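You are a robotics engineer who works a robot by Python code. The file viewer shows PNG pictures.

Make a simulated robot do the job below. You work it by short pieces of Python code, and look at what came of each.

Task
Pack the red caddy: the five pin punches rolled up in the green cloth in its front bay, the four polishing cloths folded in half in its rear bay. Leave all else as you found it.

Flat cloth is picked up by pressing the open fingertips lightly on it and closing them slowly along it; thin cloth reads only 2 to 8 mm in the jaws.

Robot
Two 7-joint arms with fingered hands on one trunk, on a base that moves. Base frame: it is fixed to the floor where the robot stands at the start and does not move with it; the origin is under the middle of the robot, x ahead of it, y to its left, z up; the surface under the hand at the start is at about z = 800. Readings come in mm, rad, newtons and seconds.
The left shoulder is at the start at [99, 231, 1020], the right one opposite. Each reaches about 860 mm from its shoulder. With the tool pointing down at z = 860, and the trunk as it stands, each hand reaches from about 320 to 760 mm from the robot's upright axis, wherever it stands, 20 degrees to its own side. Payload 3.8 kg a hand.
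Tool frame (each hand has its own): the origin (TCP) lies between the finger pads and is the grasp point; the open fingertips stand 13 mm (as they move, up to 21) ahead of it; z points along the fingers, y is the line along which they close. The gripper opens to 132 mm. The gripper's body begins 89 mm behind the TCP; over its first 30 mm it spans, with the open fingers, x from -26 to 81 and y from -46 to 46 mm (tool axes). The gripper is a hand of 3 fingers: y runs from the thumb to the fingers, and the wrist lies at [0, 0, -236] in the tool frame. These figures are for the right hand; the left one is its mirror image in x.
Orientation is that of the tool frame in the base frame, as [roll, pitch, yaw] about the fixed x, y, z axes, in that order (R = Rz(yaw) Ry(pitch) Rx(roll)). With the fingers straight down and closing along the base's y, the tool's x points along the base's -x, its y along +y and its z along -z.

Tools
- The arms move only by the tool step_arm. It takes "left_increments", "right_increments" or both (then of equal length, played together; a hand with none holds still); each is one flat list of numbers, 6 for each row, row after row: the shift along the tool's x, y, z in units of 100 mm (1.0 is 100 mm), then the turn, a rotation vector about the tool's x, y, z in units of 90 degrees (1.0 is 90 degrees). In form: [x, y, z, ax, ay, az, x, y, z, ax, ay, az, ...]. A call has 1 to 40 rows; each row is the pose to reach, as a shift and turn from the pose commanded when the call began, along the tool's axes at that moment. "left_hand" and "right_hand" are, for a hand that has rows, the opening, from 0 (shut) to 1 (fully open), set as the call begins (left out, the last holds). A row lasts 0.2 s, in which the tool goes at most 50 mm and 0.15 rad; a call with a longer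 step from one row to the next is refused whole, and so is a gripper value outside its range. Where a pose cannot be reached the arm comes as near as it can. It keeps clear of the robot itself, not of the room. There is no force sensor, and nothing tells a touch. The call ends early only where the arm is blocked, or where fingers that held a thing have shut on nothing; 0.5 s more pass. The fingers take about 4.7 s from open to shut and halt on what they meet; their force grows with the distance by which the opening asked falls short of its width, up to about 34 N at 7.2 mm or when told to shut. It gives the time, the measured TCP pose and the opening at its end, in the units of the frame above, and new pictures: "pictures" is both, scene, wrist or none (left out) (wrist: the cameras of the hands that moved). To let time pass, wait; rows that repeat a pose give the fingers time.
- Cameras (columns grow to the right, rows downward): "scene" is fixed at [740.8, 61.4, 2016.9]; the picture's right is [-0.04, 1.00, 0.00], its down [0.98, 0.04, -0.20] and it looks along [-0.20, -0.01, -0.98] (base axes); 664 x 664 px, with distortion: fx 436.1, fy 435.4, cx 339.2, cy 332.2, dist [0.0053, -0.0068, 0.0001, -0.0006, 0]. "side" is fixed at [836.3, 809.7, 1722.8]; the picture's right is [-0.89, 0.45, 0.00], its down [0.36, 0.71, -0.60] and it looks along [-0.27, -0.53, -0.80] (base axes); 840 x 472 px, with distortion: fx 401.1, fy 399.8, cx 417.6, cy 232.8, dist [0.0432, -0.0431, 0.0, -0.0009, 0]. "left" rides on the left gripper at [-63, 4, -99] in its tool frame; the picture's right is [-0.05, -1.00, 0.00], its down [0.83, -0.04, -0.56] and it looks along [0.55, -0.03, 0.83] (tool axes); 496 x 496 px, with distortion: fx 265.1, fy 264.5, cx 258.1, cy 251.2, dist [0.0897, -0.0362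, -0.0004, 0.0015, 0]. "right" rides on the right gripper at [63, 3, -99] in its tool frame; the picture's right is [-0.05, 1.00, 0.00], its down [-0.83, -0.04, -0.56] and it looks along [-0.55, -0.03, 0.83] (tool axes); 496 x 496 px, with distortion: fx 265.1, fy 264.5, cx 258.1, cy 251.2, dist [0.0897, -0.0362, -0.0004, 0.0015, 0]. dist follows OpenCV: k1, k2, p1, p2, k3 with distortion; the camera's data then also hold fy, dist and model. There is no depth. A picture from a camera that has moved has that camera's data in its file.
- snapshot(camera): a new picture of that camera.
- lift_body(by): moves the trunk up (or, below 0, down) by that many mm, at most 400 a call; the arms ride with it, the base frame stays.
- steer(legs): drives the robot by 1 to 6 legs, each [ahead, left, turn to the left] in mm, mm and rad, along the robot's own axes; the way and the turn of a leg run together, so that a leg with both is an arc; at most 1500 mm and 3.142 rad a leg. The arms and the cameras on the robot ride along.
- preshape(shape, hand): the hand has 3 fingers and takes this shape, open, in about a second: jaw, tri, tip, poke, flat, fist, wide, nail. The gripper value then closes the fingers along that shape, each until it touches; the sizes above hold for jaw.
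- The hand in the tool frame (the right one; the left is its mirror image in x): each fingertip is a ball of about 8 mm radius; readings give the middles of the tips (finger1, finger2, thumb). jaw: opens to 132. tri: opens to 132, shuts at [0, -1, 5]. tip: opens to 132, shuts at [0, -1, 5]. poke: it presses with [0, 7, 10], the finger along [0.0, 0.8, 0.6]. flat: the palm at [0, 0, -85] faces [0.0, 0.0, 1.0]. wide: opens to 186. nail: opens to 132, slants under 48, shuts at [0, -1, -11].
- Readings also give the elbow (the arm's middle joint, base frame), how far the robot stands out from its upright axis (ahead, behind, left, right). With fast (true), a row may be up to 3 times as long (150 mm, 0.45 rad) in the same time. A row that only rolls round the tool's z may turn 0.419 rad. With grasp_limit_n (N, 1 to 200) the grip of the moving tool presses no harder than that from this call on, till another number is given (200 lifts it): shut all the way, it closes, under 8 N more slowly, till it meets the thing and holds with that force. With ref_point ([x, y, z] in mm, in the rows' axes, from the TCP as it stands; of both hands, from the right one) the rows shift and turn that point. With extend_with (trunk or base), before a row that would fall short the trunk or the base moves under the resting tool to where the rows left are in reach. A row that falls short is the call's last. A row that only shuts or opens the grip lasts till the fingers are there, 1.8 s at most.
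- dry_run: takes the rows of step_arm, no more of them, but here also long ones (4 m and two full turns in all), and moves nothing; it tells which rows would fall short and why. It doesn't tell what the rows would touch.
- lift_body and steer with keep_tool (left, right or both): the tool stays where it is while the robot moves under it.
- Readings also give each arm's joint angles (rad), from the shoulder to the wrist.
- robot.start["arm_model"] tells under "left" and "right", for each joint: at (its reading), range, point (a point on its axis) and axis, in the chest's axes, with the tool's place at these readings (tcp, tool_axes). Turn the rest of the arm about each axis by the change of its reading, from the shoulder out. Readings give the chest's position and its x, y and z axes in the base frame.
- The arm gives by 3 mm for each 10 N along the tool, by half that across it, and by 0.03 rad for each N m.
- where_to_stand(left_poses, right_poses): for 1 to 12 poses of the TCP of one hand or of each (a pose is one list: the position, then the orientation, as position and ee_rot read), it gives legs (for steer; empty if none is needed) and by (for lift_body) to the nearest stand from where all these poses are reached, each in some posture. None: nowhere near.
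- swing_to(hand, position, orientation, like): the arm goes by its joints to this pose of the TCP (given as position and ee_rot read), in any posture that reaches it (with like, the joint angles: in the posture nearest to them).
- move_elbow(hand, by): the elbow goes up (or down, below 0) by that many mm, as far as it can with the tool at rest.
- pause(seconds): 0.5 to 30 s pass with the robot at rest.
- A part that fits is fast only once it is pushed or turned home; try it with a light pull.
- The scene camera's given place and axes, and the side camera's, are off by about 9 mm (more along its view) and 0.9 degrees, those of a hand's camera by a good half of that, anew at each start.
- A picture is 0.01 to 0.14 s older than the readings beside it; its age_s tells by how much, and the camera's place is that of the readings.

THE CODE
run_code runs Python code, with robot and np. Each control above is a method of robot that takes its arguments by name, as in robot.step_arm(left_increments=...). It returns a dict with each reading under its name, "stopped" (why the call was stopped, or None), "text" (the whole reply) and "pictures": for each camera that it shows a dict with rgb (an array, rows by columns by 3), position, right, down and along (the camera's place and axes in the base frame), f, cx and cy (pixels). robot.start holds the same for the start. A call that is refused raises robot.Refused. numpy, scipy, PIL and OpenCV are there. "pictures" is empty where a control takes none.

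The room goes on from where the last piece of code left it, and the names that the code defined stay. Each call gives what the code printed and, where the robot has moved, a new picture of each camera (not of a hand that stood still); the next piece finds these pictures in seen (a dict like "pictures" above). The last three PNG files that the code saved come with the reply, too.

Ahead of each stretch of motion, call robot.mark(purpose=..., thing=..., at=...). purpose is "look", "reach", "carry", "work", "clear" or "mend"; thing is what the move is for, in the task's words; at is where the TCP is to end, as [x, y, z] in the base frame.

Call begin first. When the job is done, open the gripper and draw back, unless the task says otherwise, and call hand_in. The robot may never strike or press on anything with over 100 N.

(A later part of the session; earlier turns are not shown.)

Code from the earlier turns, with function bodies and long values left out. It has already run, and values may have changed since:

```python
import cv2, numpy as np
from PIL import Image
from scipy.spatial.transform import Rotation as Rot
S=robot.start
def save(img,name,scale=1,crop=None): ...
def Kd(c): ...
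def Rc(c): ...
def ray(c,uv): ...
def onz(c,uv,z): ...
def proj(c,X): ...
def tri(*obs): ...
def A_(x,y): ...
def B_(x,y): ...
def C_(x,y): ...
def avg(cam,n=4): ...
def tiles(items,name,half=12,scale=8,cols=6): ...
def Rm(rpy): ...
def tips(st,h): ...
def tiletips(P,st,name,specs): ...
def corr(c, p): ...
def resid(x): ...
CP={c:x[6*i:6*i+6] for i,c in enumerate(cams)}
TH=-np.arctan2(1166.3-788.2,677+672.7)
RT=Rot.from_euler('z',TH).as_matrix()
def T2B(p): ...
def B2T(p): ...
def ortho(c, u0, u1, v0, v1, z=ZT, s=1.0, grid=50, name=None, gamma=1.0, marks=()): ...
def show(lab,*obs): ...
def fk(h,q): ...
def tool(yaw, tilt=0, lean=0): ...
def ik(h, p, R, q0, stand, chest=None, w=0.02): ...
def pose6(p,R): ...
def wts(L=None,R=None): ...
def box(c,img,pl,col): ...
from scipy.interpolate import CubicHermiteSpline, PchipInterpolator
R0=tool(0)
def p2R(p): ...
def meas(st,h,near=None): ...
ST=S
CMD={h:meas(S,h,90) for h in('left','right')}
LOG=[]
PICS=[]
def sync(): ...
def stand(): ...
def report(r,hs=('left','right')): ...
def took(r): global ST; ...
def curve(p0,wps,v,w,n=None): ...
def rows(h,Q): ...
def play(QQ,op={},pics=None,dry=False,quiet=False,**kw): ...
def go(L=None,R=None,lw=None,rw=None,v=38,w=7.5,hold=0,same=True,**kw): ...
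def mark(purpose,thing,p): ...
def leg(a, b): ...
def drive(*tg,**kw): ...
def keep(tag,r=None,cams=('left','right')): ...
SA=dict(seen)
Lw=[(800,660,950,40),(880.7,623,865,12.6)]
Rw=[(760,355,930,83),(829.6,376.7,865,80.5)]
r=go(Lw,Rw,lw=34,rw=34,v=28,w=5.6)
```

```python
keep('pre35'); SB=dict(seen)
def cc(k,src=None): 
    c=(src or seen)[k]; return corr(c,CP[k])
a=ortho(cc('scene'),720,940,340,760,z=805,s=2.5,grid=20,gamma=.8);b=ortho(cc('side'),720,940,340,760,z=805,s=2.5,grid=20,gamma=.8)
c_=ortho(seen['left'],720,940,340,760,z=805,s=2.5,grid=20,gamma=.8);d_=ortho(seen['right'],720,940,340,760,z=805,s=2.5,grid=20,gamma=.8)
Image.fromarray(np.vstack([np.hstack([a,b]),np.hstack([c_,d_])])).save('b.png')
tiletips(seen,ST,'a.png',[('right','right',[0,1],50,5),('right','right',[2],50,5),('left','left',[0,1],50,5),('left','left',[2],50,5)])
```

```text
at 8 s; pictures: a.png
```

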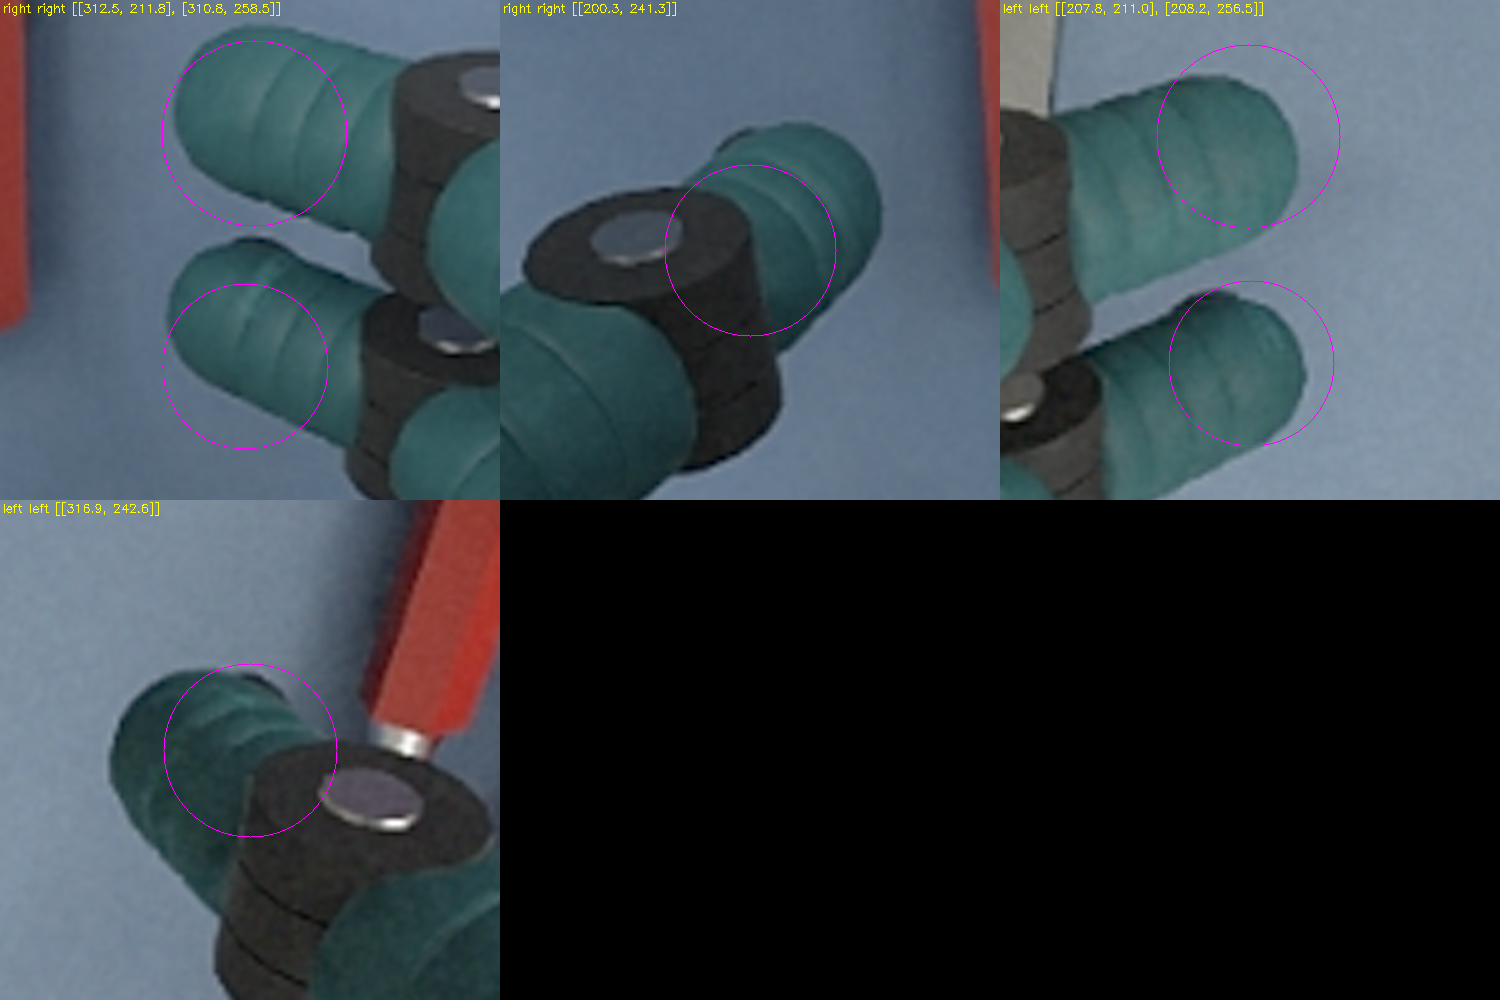

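View /workdir/runs/start0/b.png

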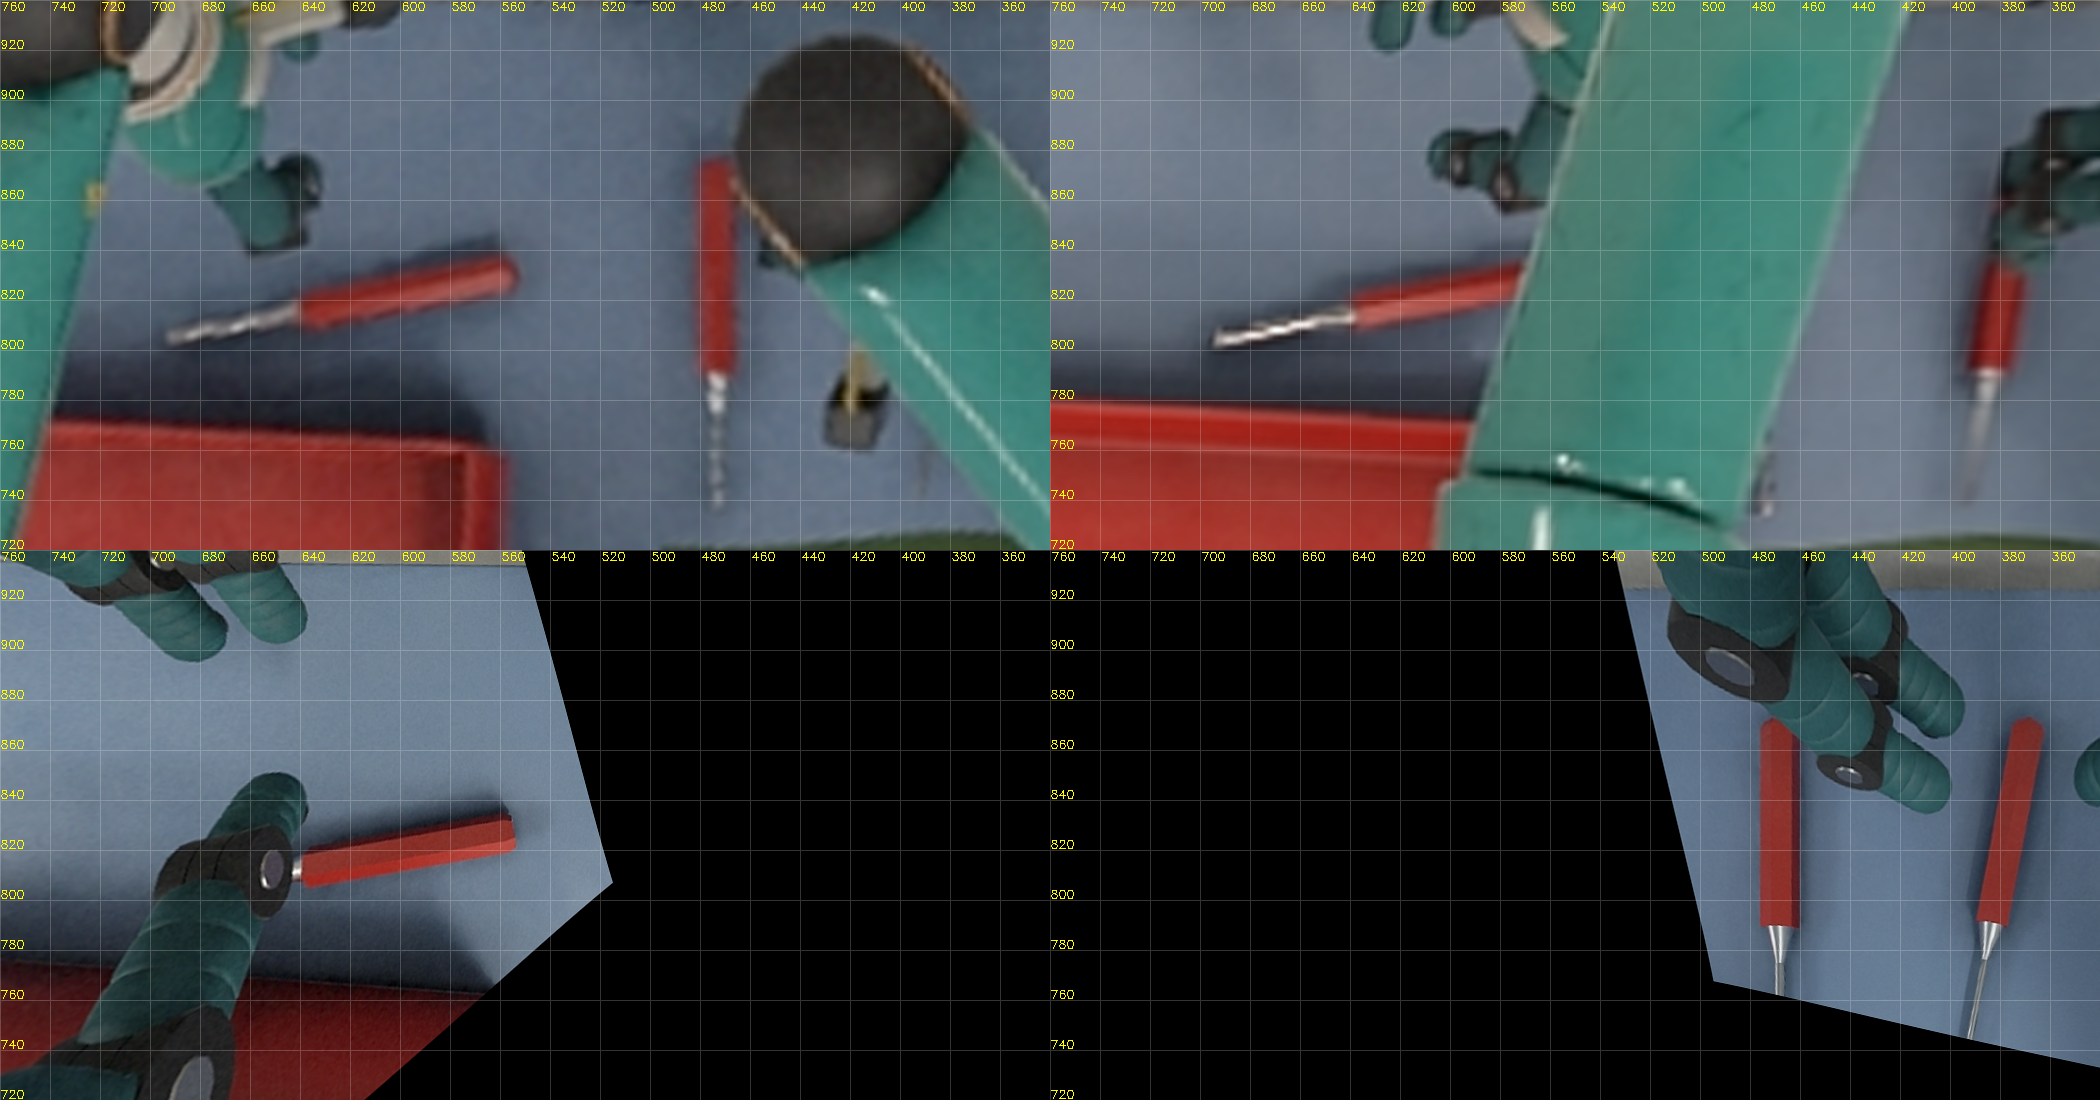

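```python
def intool(c,st,h):
    R=Rm(st[h+'_ee_rot']); d=dict(c); d['position']=R.T@(np.array(c['position'])-st[h+'_position'])
    for k in('right','down','along'): d[k]=R.T@np.array(c[k])
    return d
def onx(c,uv,x):
    v=ray(c,uv)[0]; return (c['position']+v*(x-c['position'][0])/v[0]).round(1)
cR=intool(seen['right'],ST,'right'); cL=intool(seen['left'],ST,'left')
print(cR['position'],cL['position'])
print('R thumb',onx(cR,(208,234),0),onx(cR,(179,238),9),onx(cR,(98,287),11))
print('R f1',onx(cR,(314,208),12),onx(cR,(362,203),21),onx(cR,(436,245),23),'f2',onx(cR,(311,249),-12))
print('L thumb',onx(cL,(306,244),0),onx(cL,(341,252),-9),onx(cL,(430,309),-11))
print('L f1',onx(cL,(201,216),-12),onx(cL,(149,213),-21),onx(cL,(67,262),-23),'f2',onx(cL,(204,258),12))
save(seen['left']['rgb'],'a.png',2); save(SA['side']['rgb'],'b.png',8,(300,90,420,230))
```

```text
[ 62.41961754   3.94354384 -98.98176503] [-61.98301686   3.71612853 -98.93020777]
R thumb [  0.  -23.2  11.2] [  9.  -30.6  -7. ] [ 11.  -46.4 -37.6]
R f1 [12.  25.9  9. ] [21.  39.4 -8.2] [ 23.   47.  -40.4] f2 [-12.   26.7  12.6]
L thumb [  0.  -20.9   1.9] [ -9.  -29.5 -17.3] [-11.  -44.9 -46.5]
L f1 [-12.   24.8   0.7] [-21.   38.2 -17.1] [-23.   45.5 -48.2] f2 [12.  25.7  4.5]
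at 8 s; pictures: a.png, b.png
```

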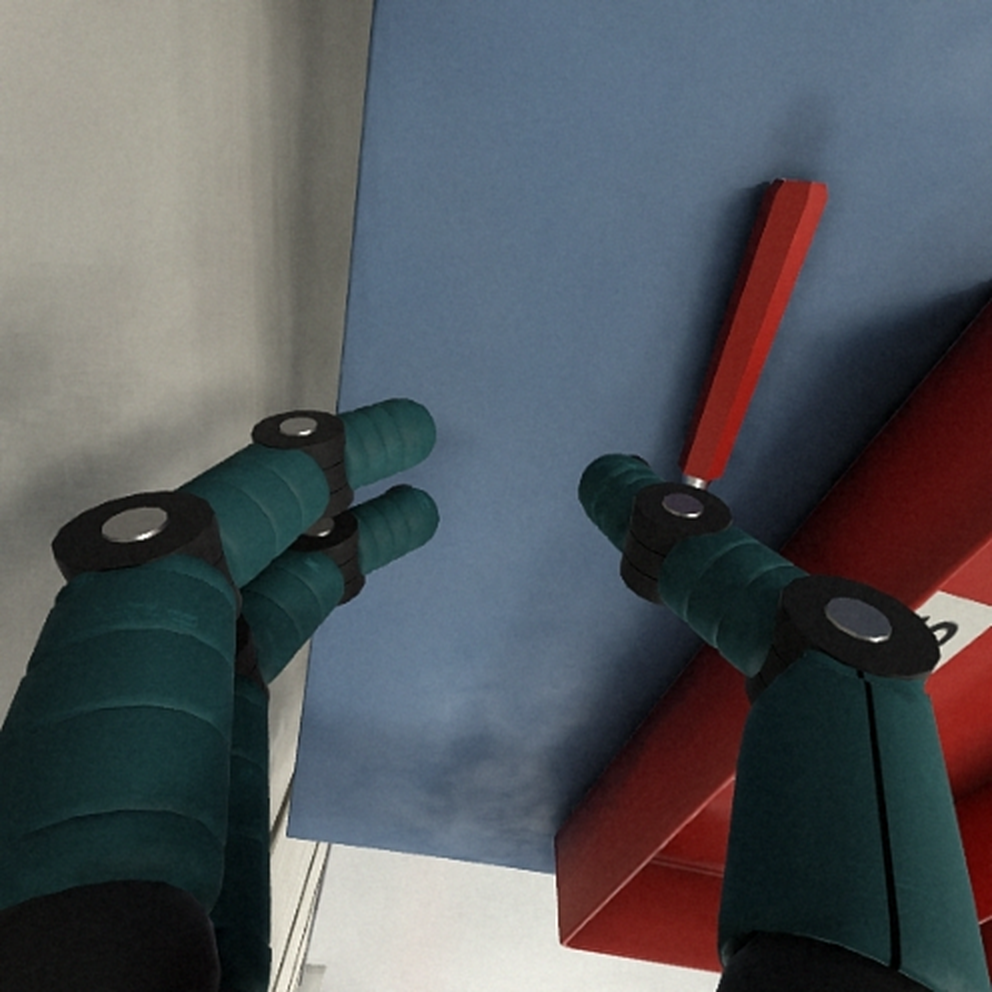

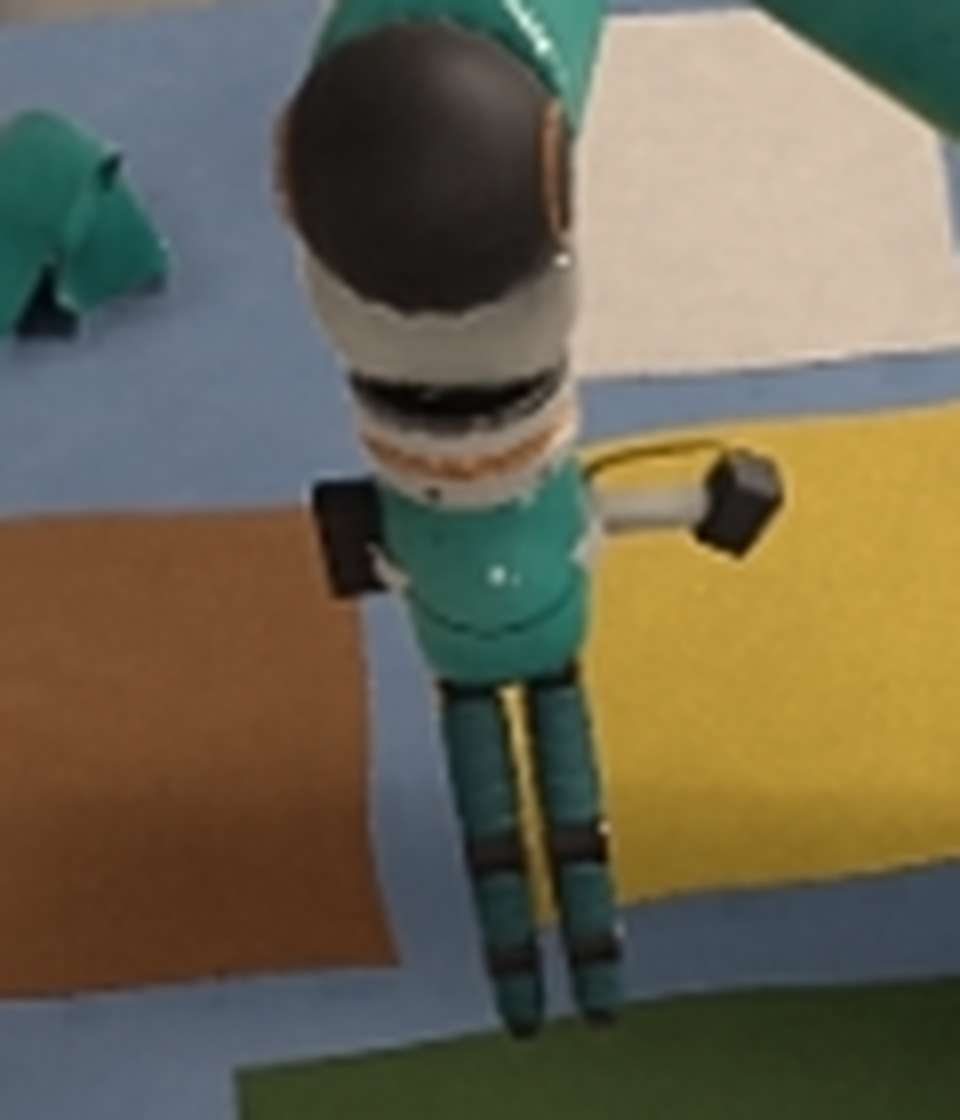

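```python
mark('reach','pin punches',(829.6,375.5,812))
r=go([(835,598,845,10,5),(824,593,822,10,6),(822.5,593,813,10,6)],[(829.6,375.5,830,80.5),(829.6,375.5,812,80.5)],lw=28,v=16)
```

```text
t 10.0 stopped None
  left [823.1 593.5 813.7  10.2   5.8  -0.2] off [ 0.6  0.5  0.7  0.2 -0.2 -0.2] w 29.1 tips [[-11.6, 22.6, 4.6], [11.9, 21.8, 4.7], [-0.1, -23.6, 4.0]]
  right [829.4 376.1 814.5  80.5   0.   -0.2] off [-0.2  0.6  2.5 -0.   0.  -0.2] w 34.4 tips [[12.1, 24.6, 5.1], [-12.1, 25.3, 4.6], [-0.1, -25.8, 4.9]]
at 10 s; pictures: scene, right, left, side
```

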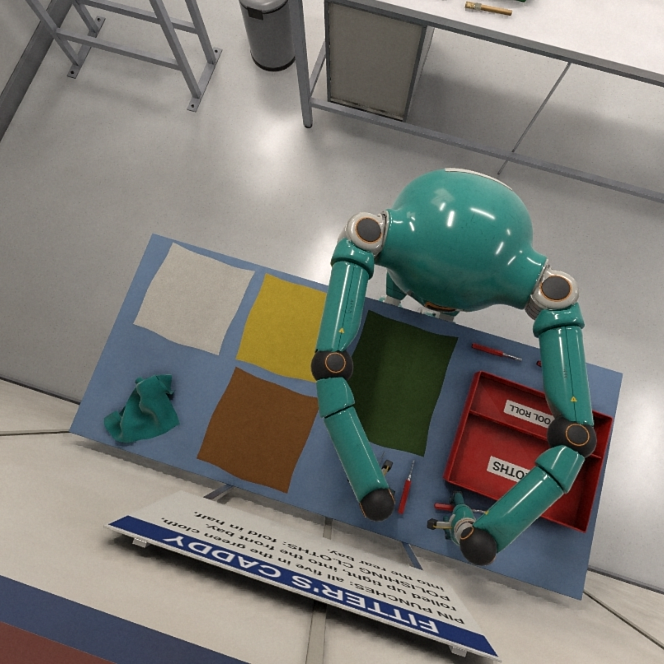

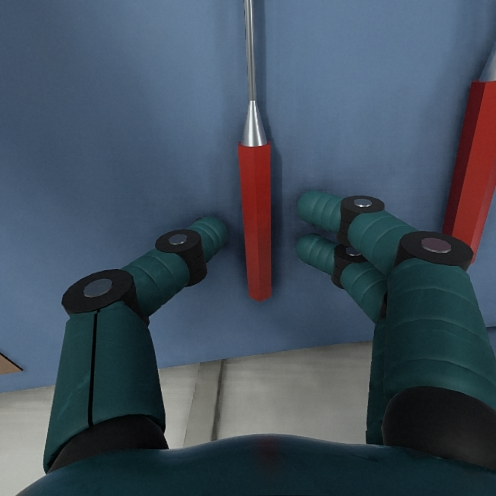

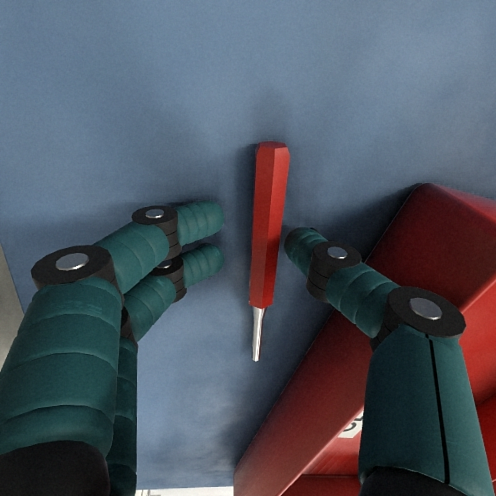

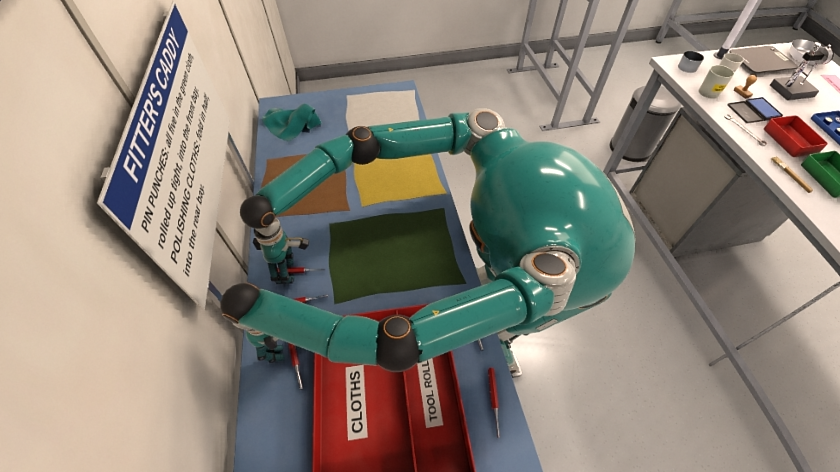

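```python
keep('at35')
def at(h,**d):
    p=CMD[h].copy()
    for k,v in d.items():
        nm=['u','v','z','yaw','tilt','lean']
        if k[0]=='d': p[nm.index(k[1:])]+=v
        else: p[nm.index(k)]=v
    return p
r=play({'left':np.array([at('left',du=-1.5,dz=1)]*3),'right':np.array([at('right',z=815)]*3)},{'left':0,'right':0},grasp_limit_n=12)
mark('carry','pin punches',(596,345,818))
r=go([at('left',z=870,du=4,tilt=3)],[at('right',z=860)],v=16)
```

```text
t 11.1 stopped None
  left [820.8 593.5 814.9  10.2   5.9  -0.2] off [-0.2  0.5  0.9  0.2 -0.1 -0.2] w 6.8 tips [[-11.3, 12.3, 4.7], [12.3, 10.6, 6.1], [0.6, -14.5, 3.4]]
  right [829.1 375.9 815.   80.5   0.1  -0.2] off [-0.5  0.4  0.  -0.   0.1 -0.2] w 11.8 tips [[12.1, 14.8, 5.0], [-11.8, 15.1, 4.5], [-0.4, -14.0, 3.8]]
t 12.8 stopped None
  left [825.5 593.5 870.   10.2   3.1   0.1] off [0.5 0.5 0.  0.2 0.1 0.1] w 0.0 tips [[-11.1, 3.9, 4.8], [12.1, 2.3, 4.7], [0.4, -5.4, 3.7]]
  right [829.4 375.6 859.8  80.5   0.2  -0.1] off [-0.2  0.1 -0.2 -0.   0.2 -0.1] w 0.0 tips [[11.3, 5.6, 3.4], [-11.5, 5.2, 3.7], [0.1, -2.8, 2.5]]
at 13 s; pictures: scene, right, left, side
```

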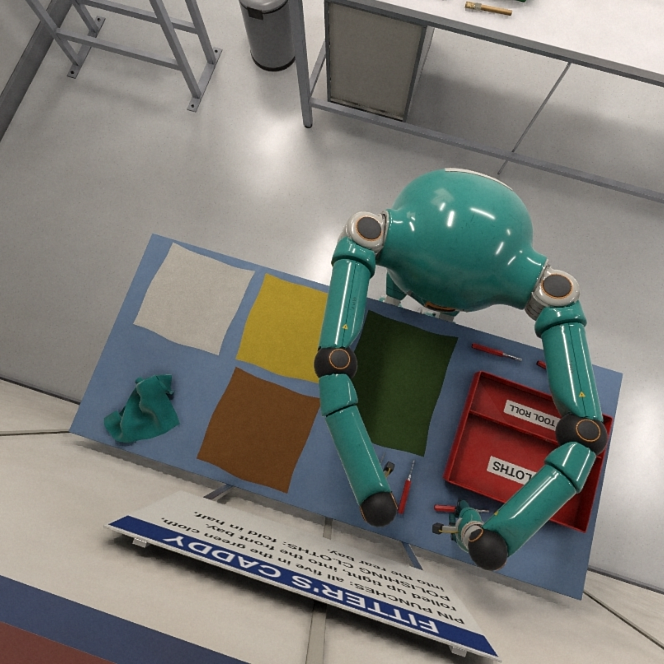

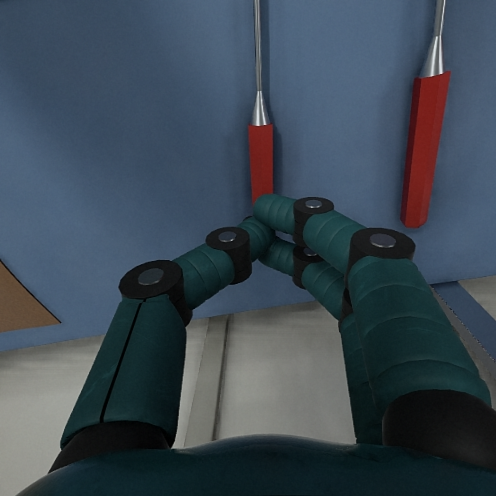

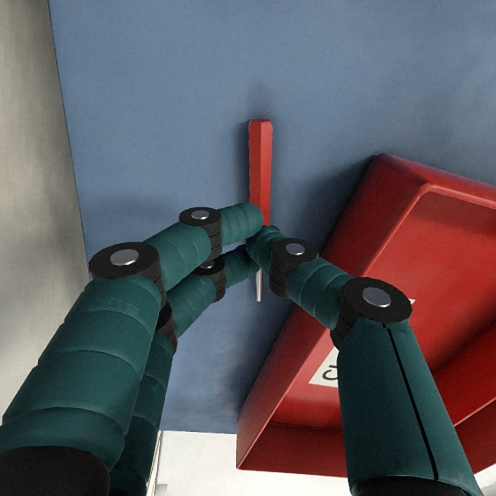

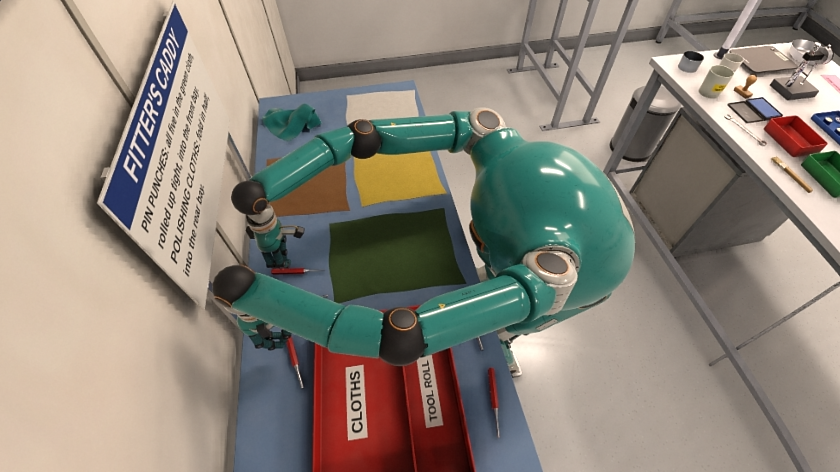

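```python
keep('miss35')
mark('mend','pin punches',(829.6,376,815))
r=go([at('left',z=882,tilt=0)],lw=28,v=16)
r=robot.preshape(shape='nail',hand='left'); took(r)
r=robot.preshape(shape='nail',hand='right'); took(r); report(r); print(r['text'])
```

```text
t 14.4 stopped None
  left [825.  593.5 881.9  10.   -0.    0.2] off [-0.   0.5 -0.1  0.  -0.   0.2] w 27.6 tips [[-12.5, 22.1, 6.0], [13.0, 22.3, 5.4], [-0.3, -23.2, 3.2]]
t 16.3 stopped None
  left [825.  593.5 881.8  10.2   0.    0.2] off [-0.   0.5 -0.2  0.2  0.   0.2] w 130.5 tips [[-12.5, 74.6, 4.9], [12.7, 74.2, 5.2], [-0.4, -75.6, 4.1]]
  right [829.3 375.5 860.   80.5   0.1  -0.1] off [-0.3  0.   0.  -0.   0.1 -0.1] w 131.8 tips [[11.5, 68.2, 7.0], [-12.0, 68.1, 7.1], [-0.8, -69.9, 6.5]]
time: 16.3
left_position: [954.5, 349.0, 881.8]
left_ee_rot: [3.141, -0.004, 1.475]
left_width: 130.5
left_shape: nail
left_fingertips: [[-12.5, 74.6, 4.9], [12.7, 74.2, 5.2], [-0.4, -75.6, 4.1]]
left_joint angles: [2.314, 0.93, -1.566, 1.056, -1.281, 1.613, -2.332]
left_elbow: [748.9, 565.1, 1098.0]
right_position: [899.9, 137.9, 860.0]
right_ee_rot: [-3.14, -0.002, 2.702]
right_width: 131.8
right_shape: nail
right_fingertips: [[11.5, 68.2, 7.0], [-12.0, 68.1, 7.1], [-0.8, -69.9, 6.5]]
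right_joint angles: [2.314, 0.487, -1.503, 0.684, 1.815, -1.63, -0.726]
right_elbow: [617.1, 48.1, 1072.0]
trunk travel left (down, up): [-302.0, 179.0]
robot x, y, heading: [273.2, 357.5, -0.289]
stands out: [740.0, 290.0, 410.0, 300.0]
chest position: [324.9, 340.9, 1004.7]
chest axes: [[0.8098, -0.2415, -0.5347], [0.2858, 0.9583, 0.0], [0.5124, -0.1528, 0.845]]
at 16 s; pictures: scene, right, left, side
```

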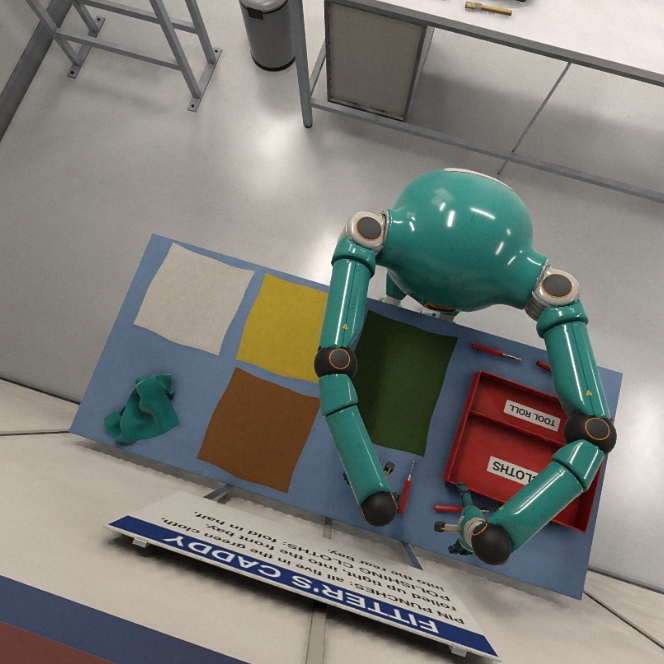

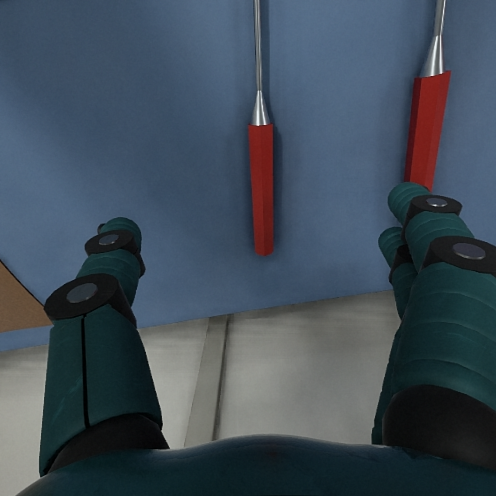

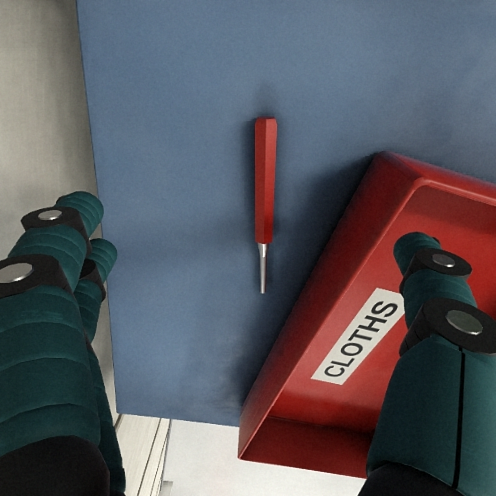

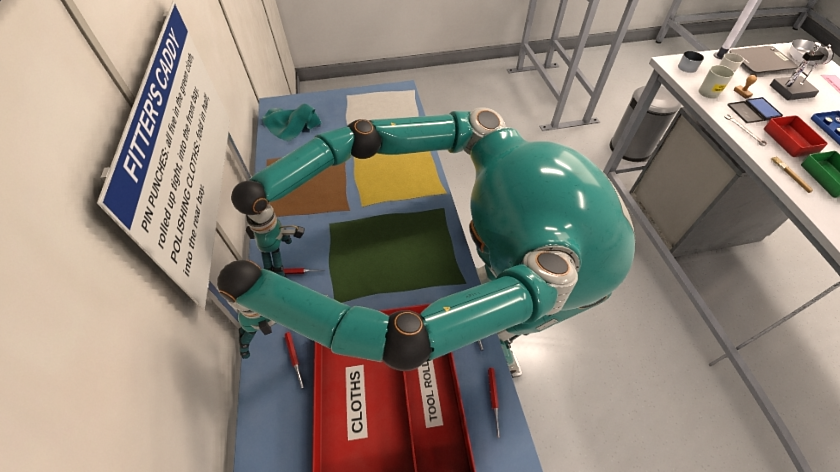

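```python
keep('nailopen')
QL=np.vstack([[at('left')]*11,curve(CMD['left'],[at('left',u=822,v=598,z=840)],10,5,8)])
QR=curve(CMD['right'],[at('right',v=376.5,z=835)],10,5,19)
r=play({'left':QL,'right':QR},{'left':28,'right':28})
```

```text
t 22.2 stopped None
  left [822.  598.8 839.8  10.2   0.    0.2] off [ 0.   0.8 -0.2  0.2  0.   0.2] w 28.8 tips [[-12.0, 22.1, -10.5], [11.3, 22.0, -11.1], [-0.3, -22.6, -12.7]]
  right [829.8 376.5 835.3  80.5   0.1  -0.1] off [ 0.2 -0.   0.3 -0.   0.1 -0.1] w 27.6 tips [[11.6, 21.8, -11.0], [-12.4, 22.0, -11.0], [0.1, -23.6, -11.5]]
at 22 s; pictures: scene, right, left, side
```

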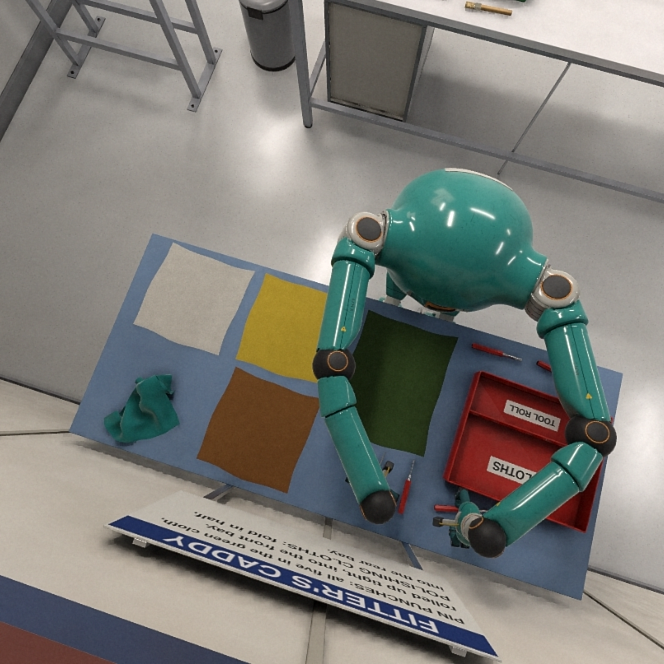

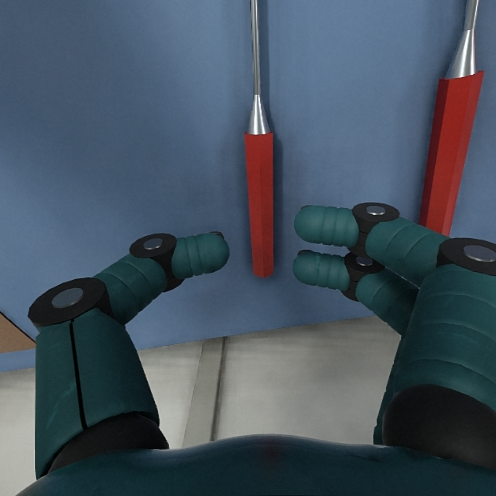

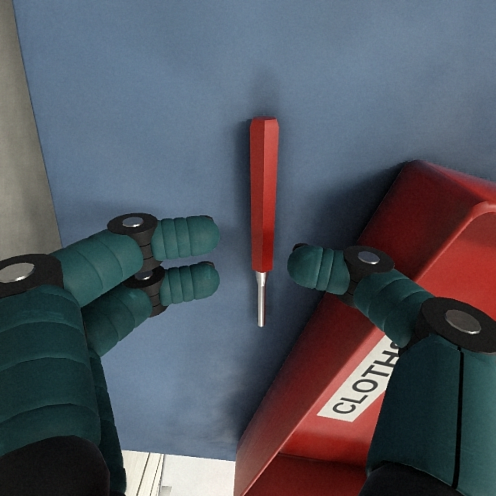

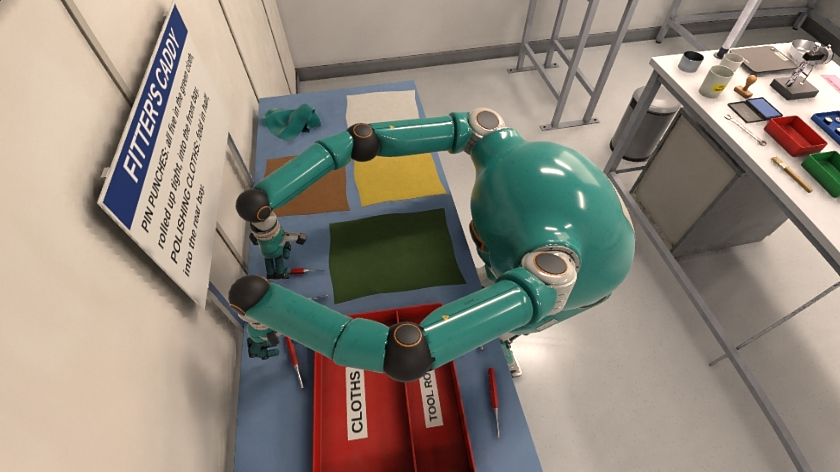

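```python
keep('nail28')
tiletips(seen,ST,'a.png',[('right','right',[0,1],50,5),('right','right',[2],50,5),('left','left',[0,1],50,5),('left','left',[2],50,5)])
cL=intool(seen['left'],ST,'left');cR=intool(seen['right'],ST,'right')
print('L thumb',onx(cL,(308,266),0),onx(cL,(369,257),-9),onx(cL,(463,322),-11),onx(cL,(495,335),-11))
print('R thumb',onx(cR,(210,251),0),onx(cR,(152,244),9),onx(cR,(67,298),11),onx(cR,(27,312),11))
ortho(seen['left'],740,900,520,700,z=806,s=5,grid=10,name='b.png')
ortho(seen['left'],740,900,520,700,z=852,s=5,grid=10,name='c.png')
```

```text
L thumb [ -0.  -19.  -14.5] [ -9.  -38.7 -19.6] [-11.  -50.8 -50.5] [-11.  -56.  -54.2]
R thumb [  0.  -19.9  -3.8] [  9.  -39.9 -10.9] [ 11.  -52.8 -41.8] [ 11.  -60.4 -46.6]
at 22 s; pictures: a.png, b.png, c.png
```

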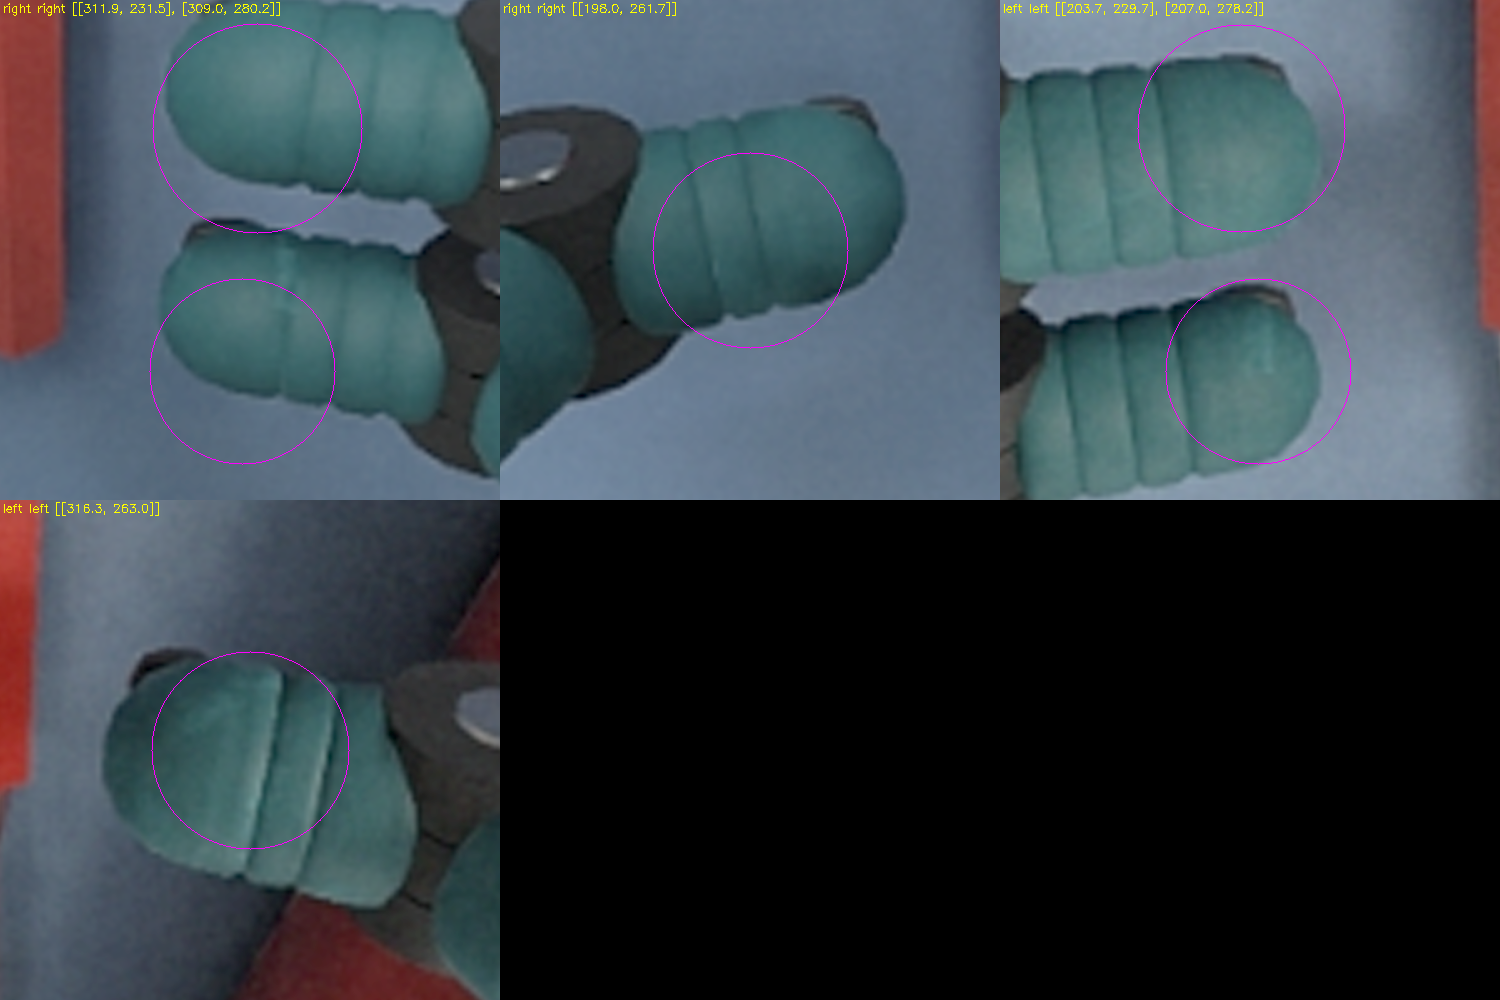

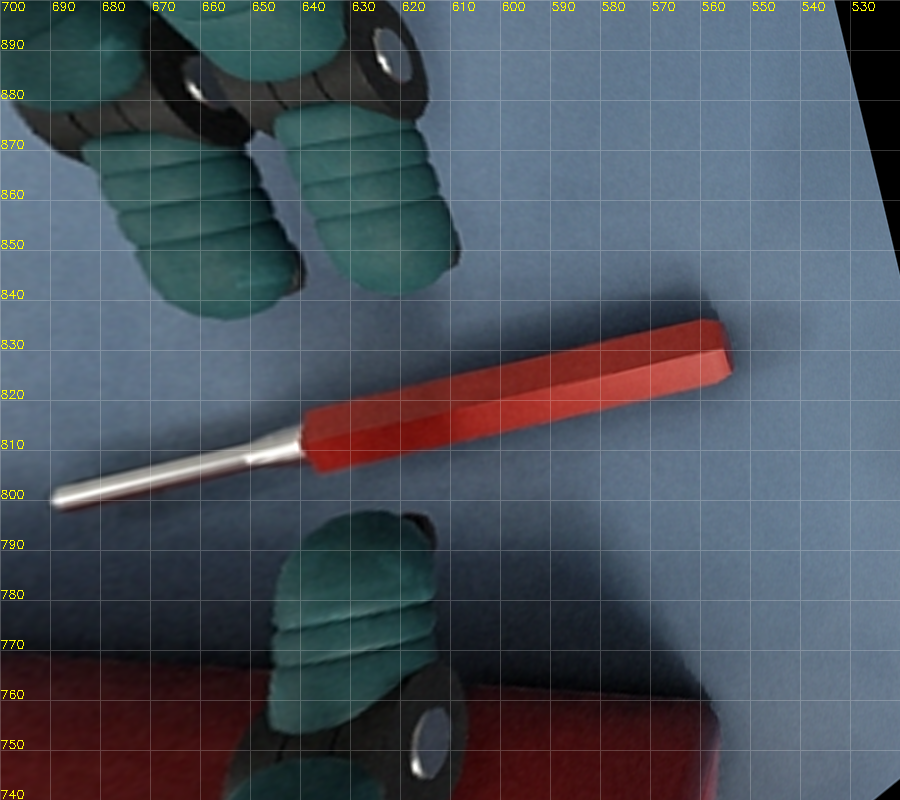

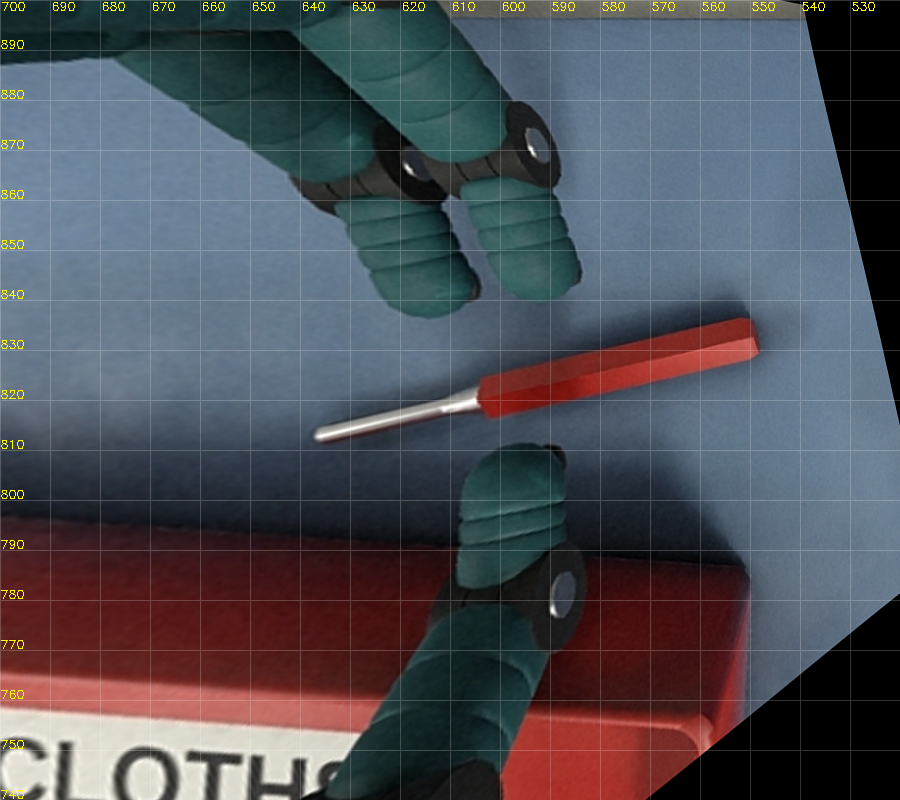

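```python
r=go([(823.5,592,820,11,2),(823,592,796,11,2)],[(829.6,375.5,815,80.5),(829.6,375.5,797,80.5)],v=10)
```

```text
t 23.9 stopped None
  left [824.  592.5 796.   11.3   1.9   0. ] off [ 1.   0.5  0.   0.3 -0.1  0. ] w 28.8 tips [[-12.0, 22.1, -10.5], [11.3, 22.0, -11.1], [-0.3, -22.6, -12.7]]
  right [829.8 376.2 797.2  80.5   0.1  -0.2] off [ 0.2  0.7  0.2 -0.   0.1 -0.2] w 27.6 tips [[11.6, 21.8, -11.0], [-12.4, 22.0, -11.0], [0.1, -23.6, -11.5]]
at 24 s; pictures: scene, right, left, side
```

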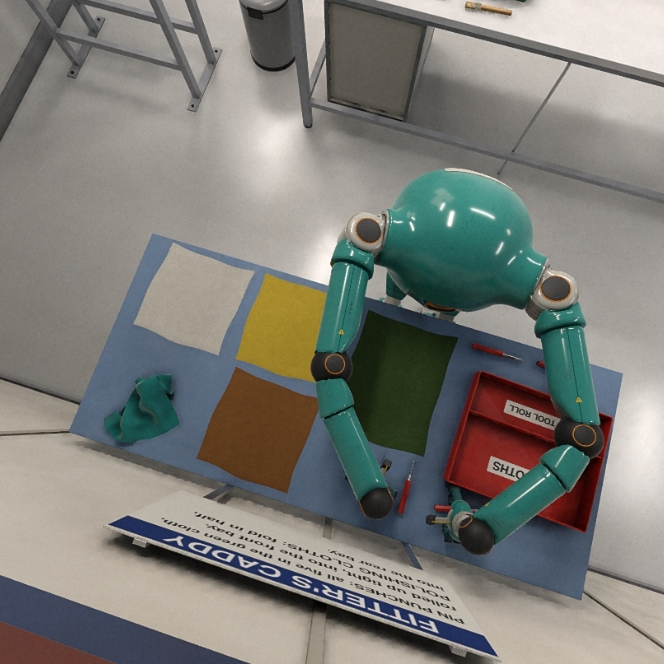

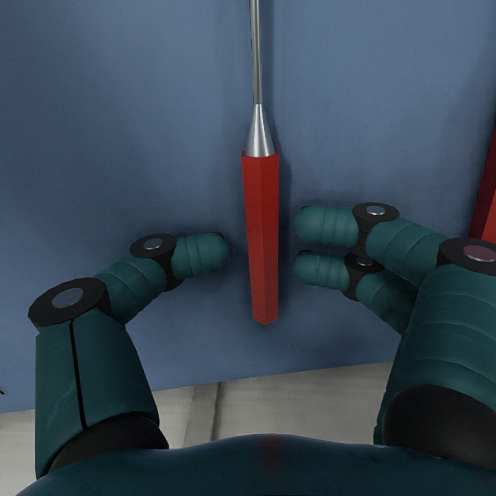

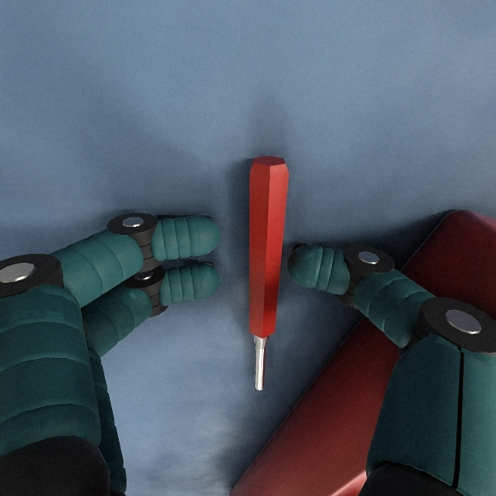

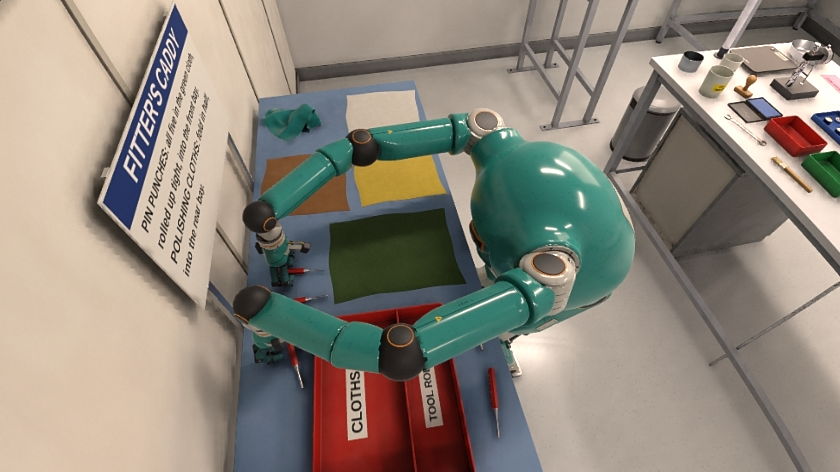

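```python
keep('nail797')
r=play({'left':np.array([at('left',dz=-1.5),at('left',dz=-3)]),'right':np.array([at('right',dz=-1.5),at('right',dz=-3)])})
print(r['chest position'])
```

```text
t 24.8 stopped None
  left [823.8 592.2 795.1  11.3   1.7  -0. ] off [ 0.8  0.2  2.1  0.3 -0.3 -0. ] w 28.8 tips [[-12.0, 22.1, -10.5], [11.3, 22.0, -11.1], [-0.3, -22.6, -12.7]]
  right [829.8 376.1 796.7  80.5   0.   -0.2] off [ 0.2  0.6  2.7 -0.   0.  -0.2] w 28.2 tips [[11.6, 21.8, -11.0], [-12.4, 22.0, -11.0], [0.1, -23.6, -11.5]]
[324.3, 341.0, 1004.8]
at 25 s; pictures: scene, side
```

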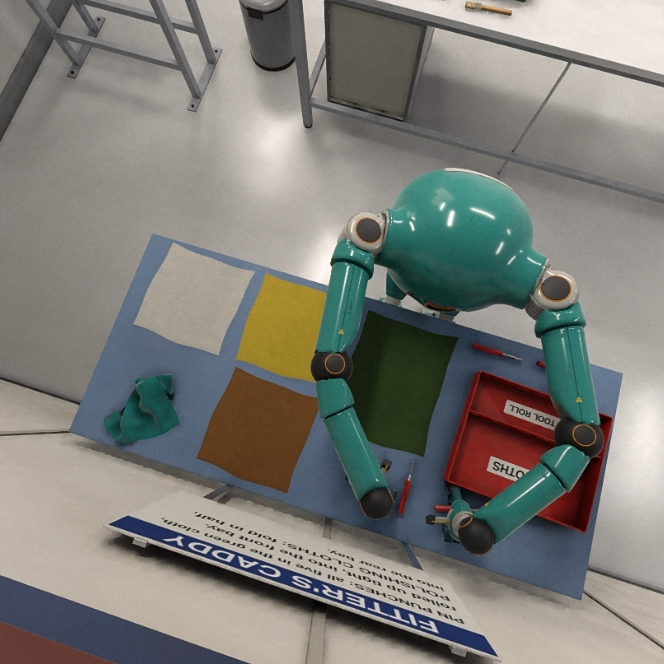

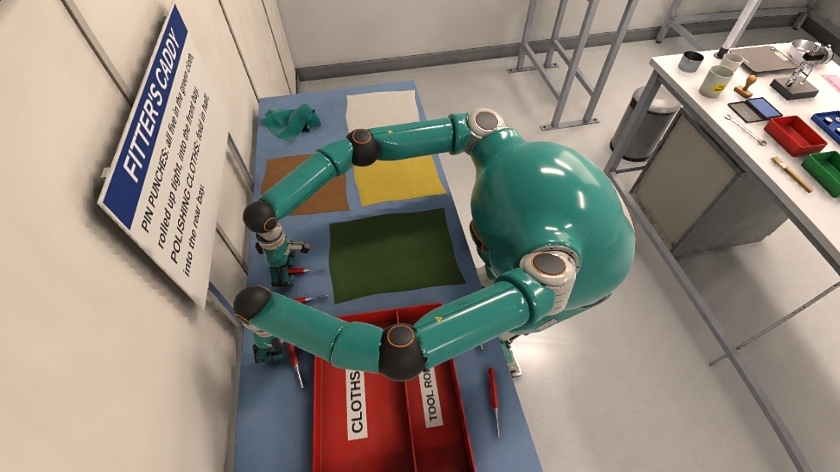

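```python
r=play({'left':np.array([at('left',du=-1,tilt=1,dz=.5)]),'right':np.array([at('right',dz=1)])},{'left':0,'right':0},grasp_limit_n=5,pics='wrist')
save(np.hstack([r['pictures']['left']['rgb'],r['pictures']['right']['rgb']]),'a.png',1.5)
```

```text
t 25.5 stopped None
  left [821.9 592.2 794.9  11.3   1.2   0.1] off [-0.1  0.2  1.4  0.3  0.2  0.1] w 17.1 tips [[-13.0, 16.3, -11.5], [11.5, 15.1, -9.9], [0.8, -18.5, -12.0]]
  right [829.8 376.6 796.7  80.5   0.   -0.1] off [ 0.2  1.1  1.7 -0.   0.  -0.1] w 17.4 tips [[12.1, 15.3, -10.6], [-12.3, 14.7, -10.6], [0.2, -18.3, -12.0]]
at 26 s; pictures: scene, right, left, side, a.png
```

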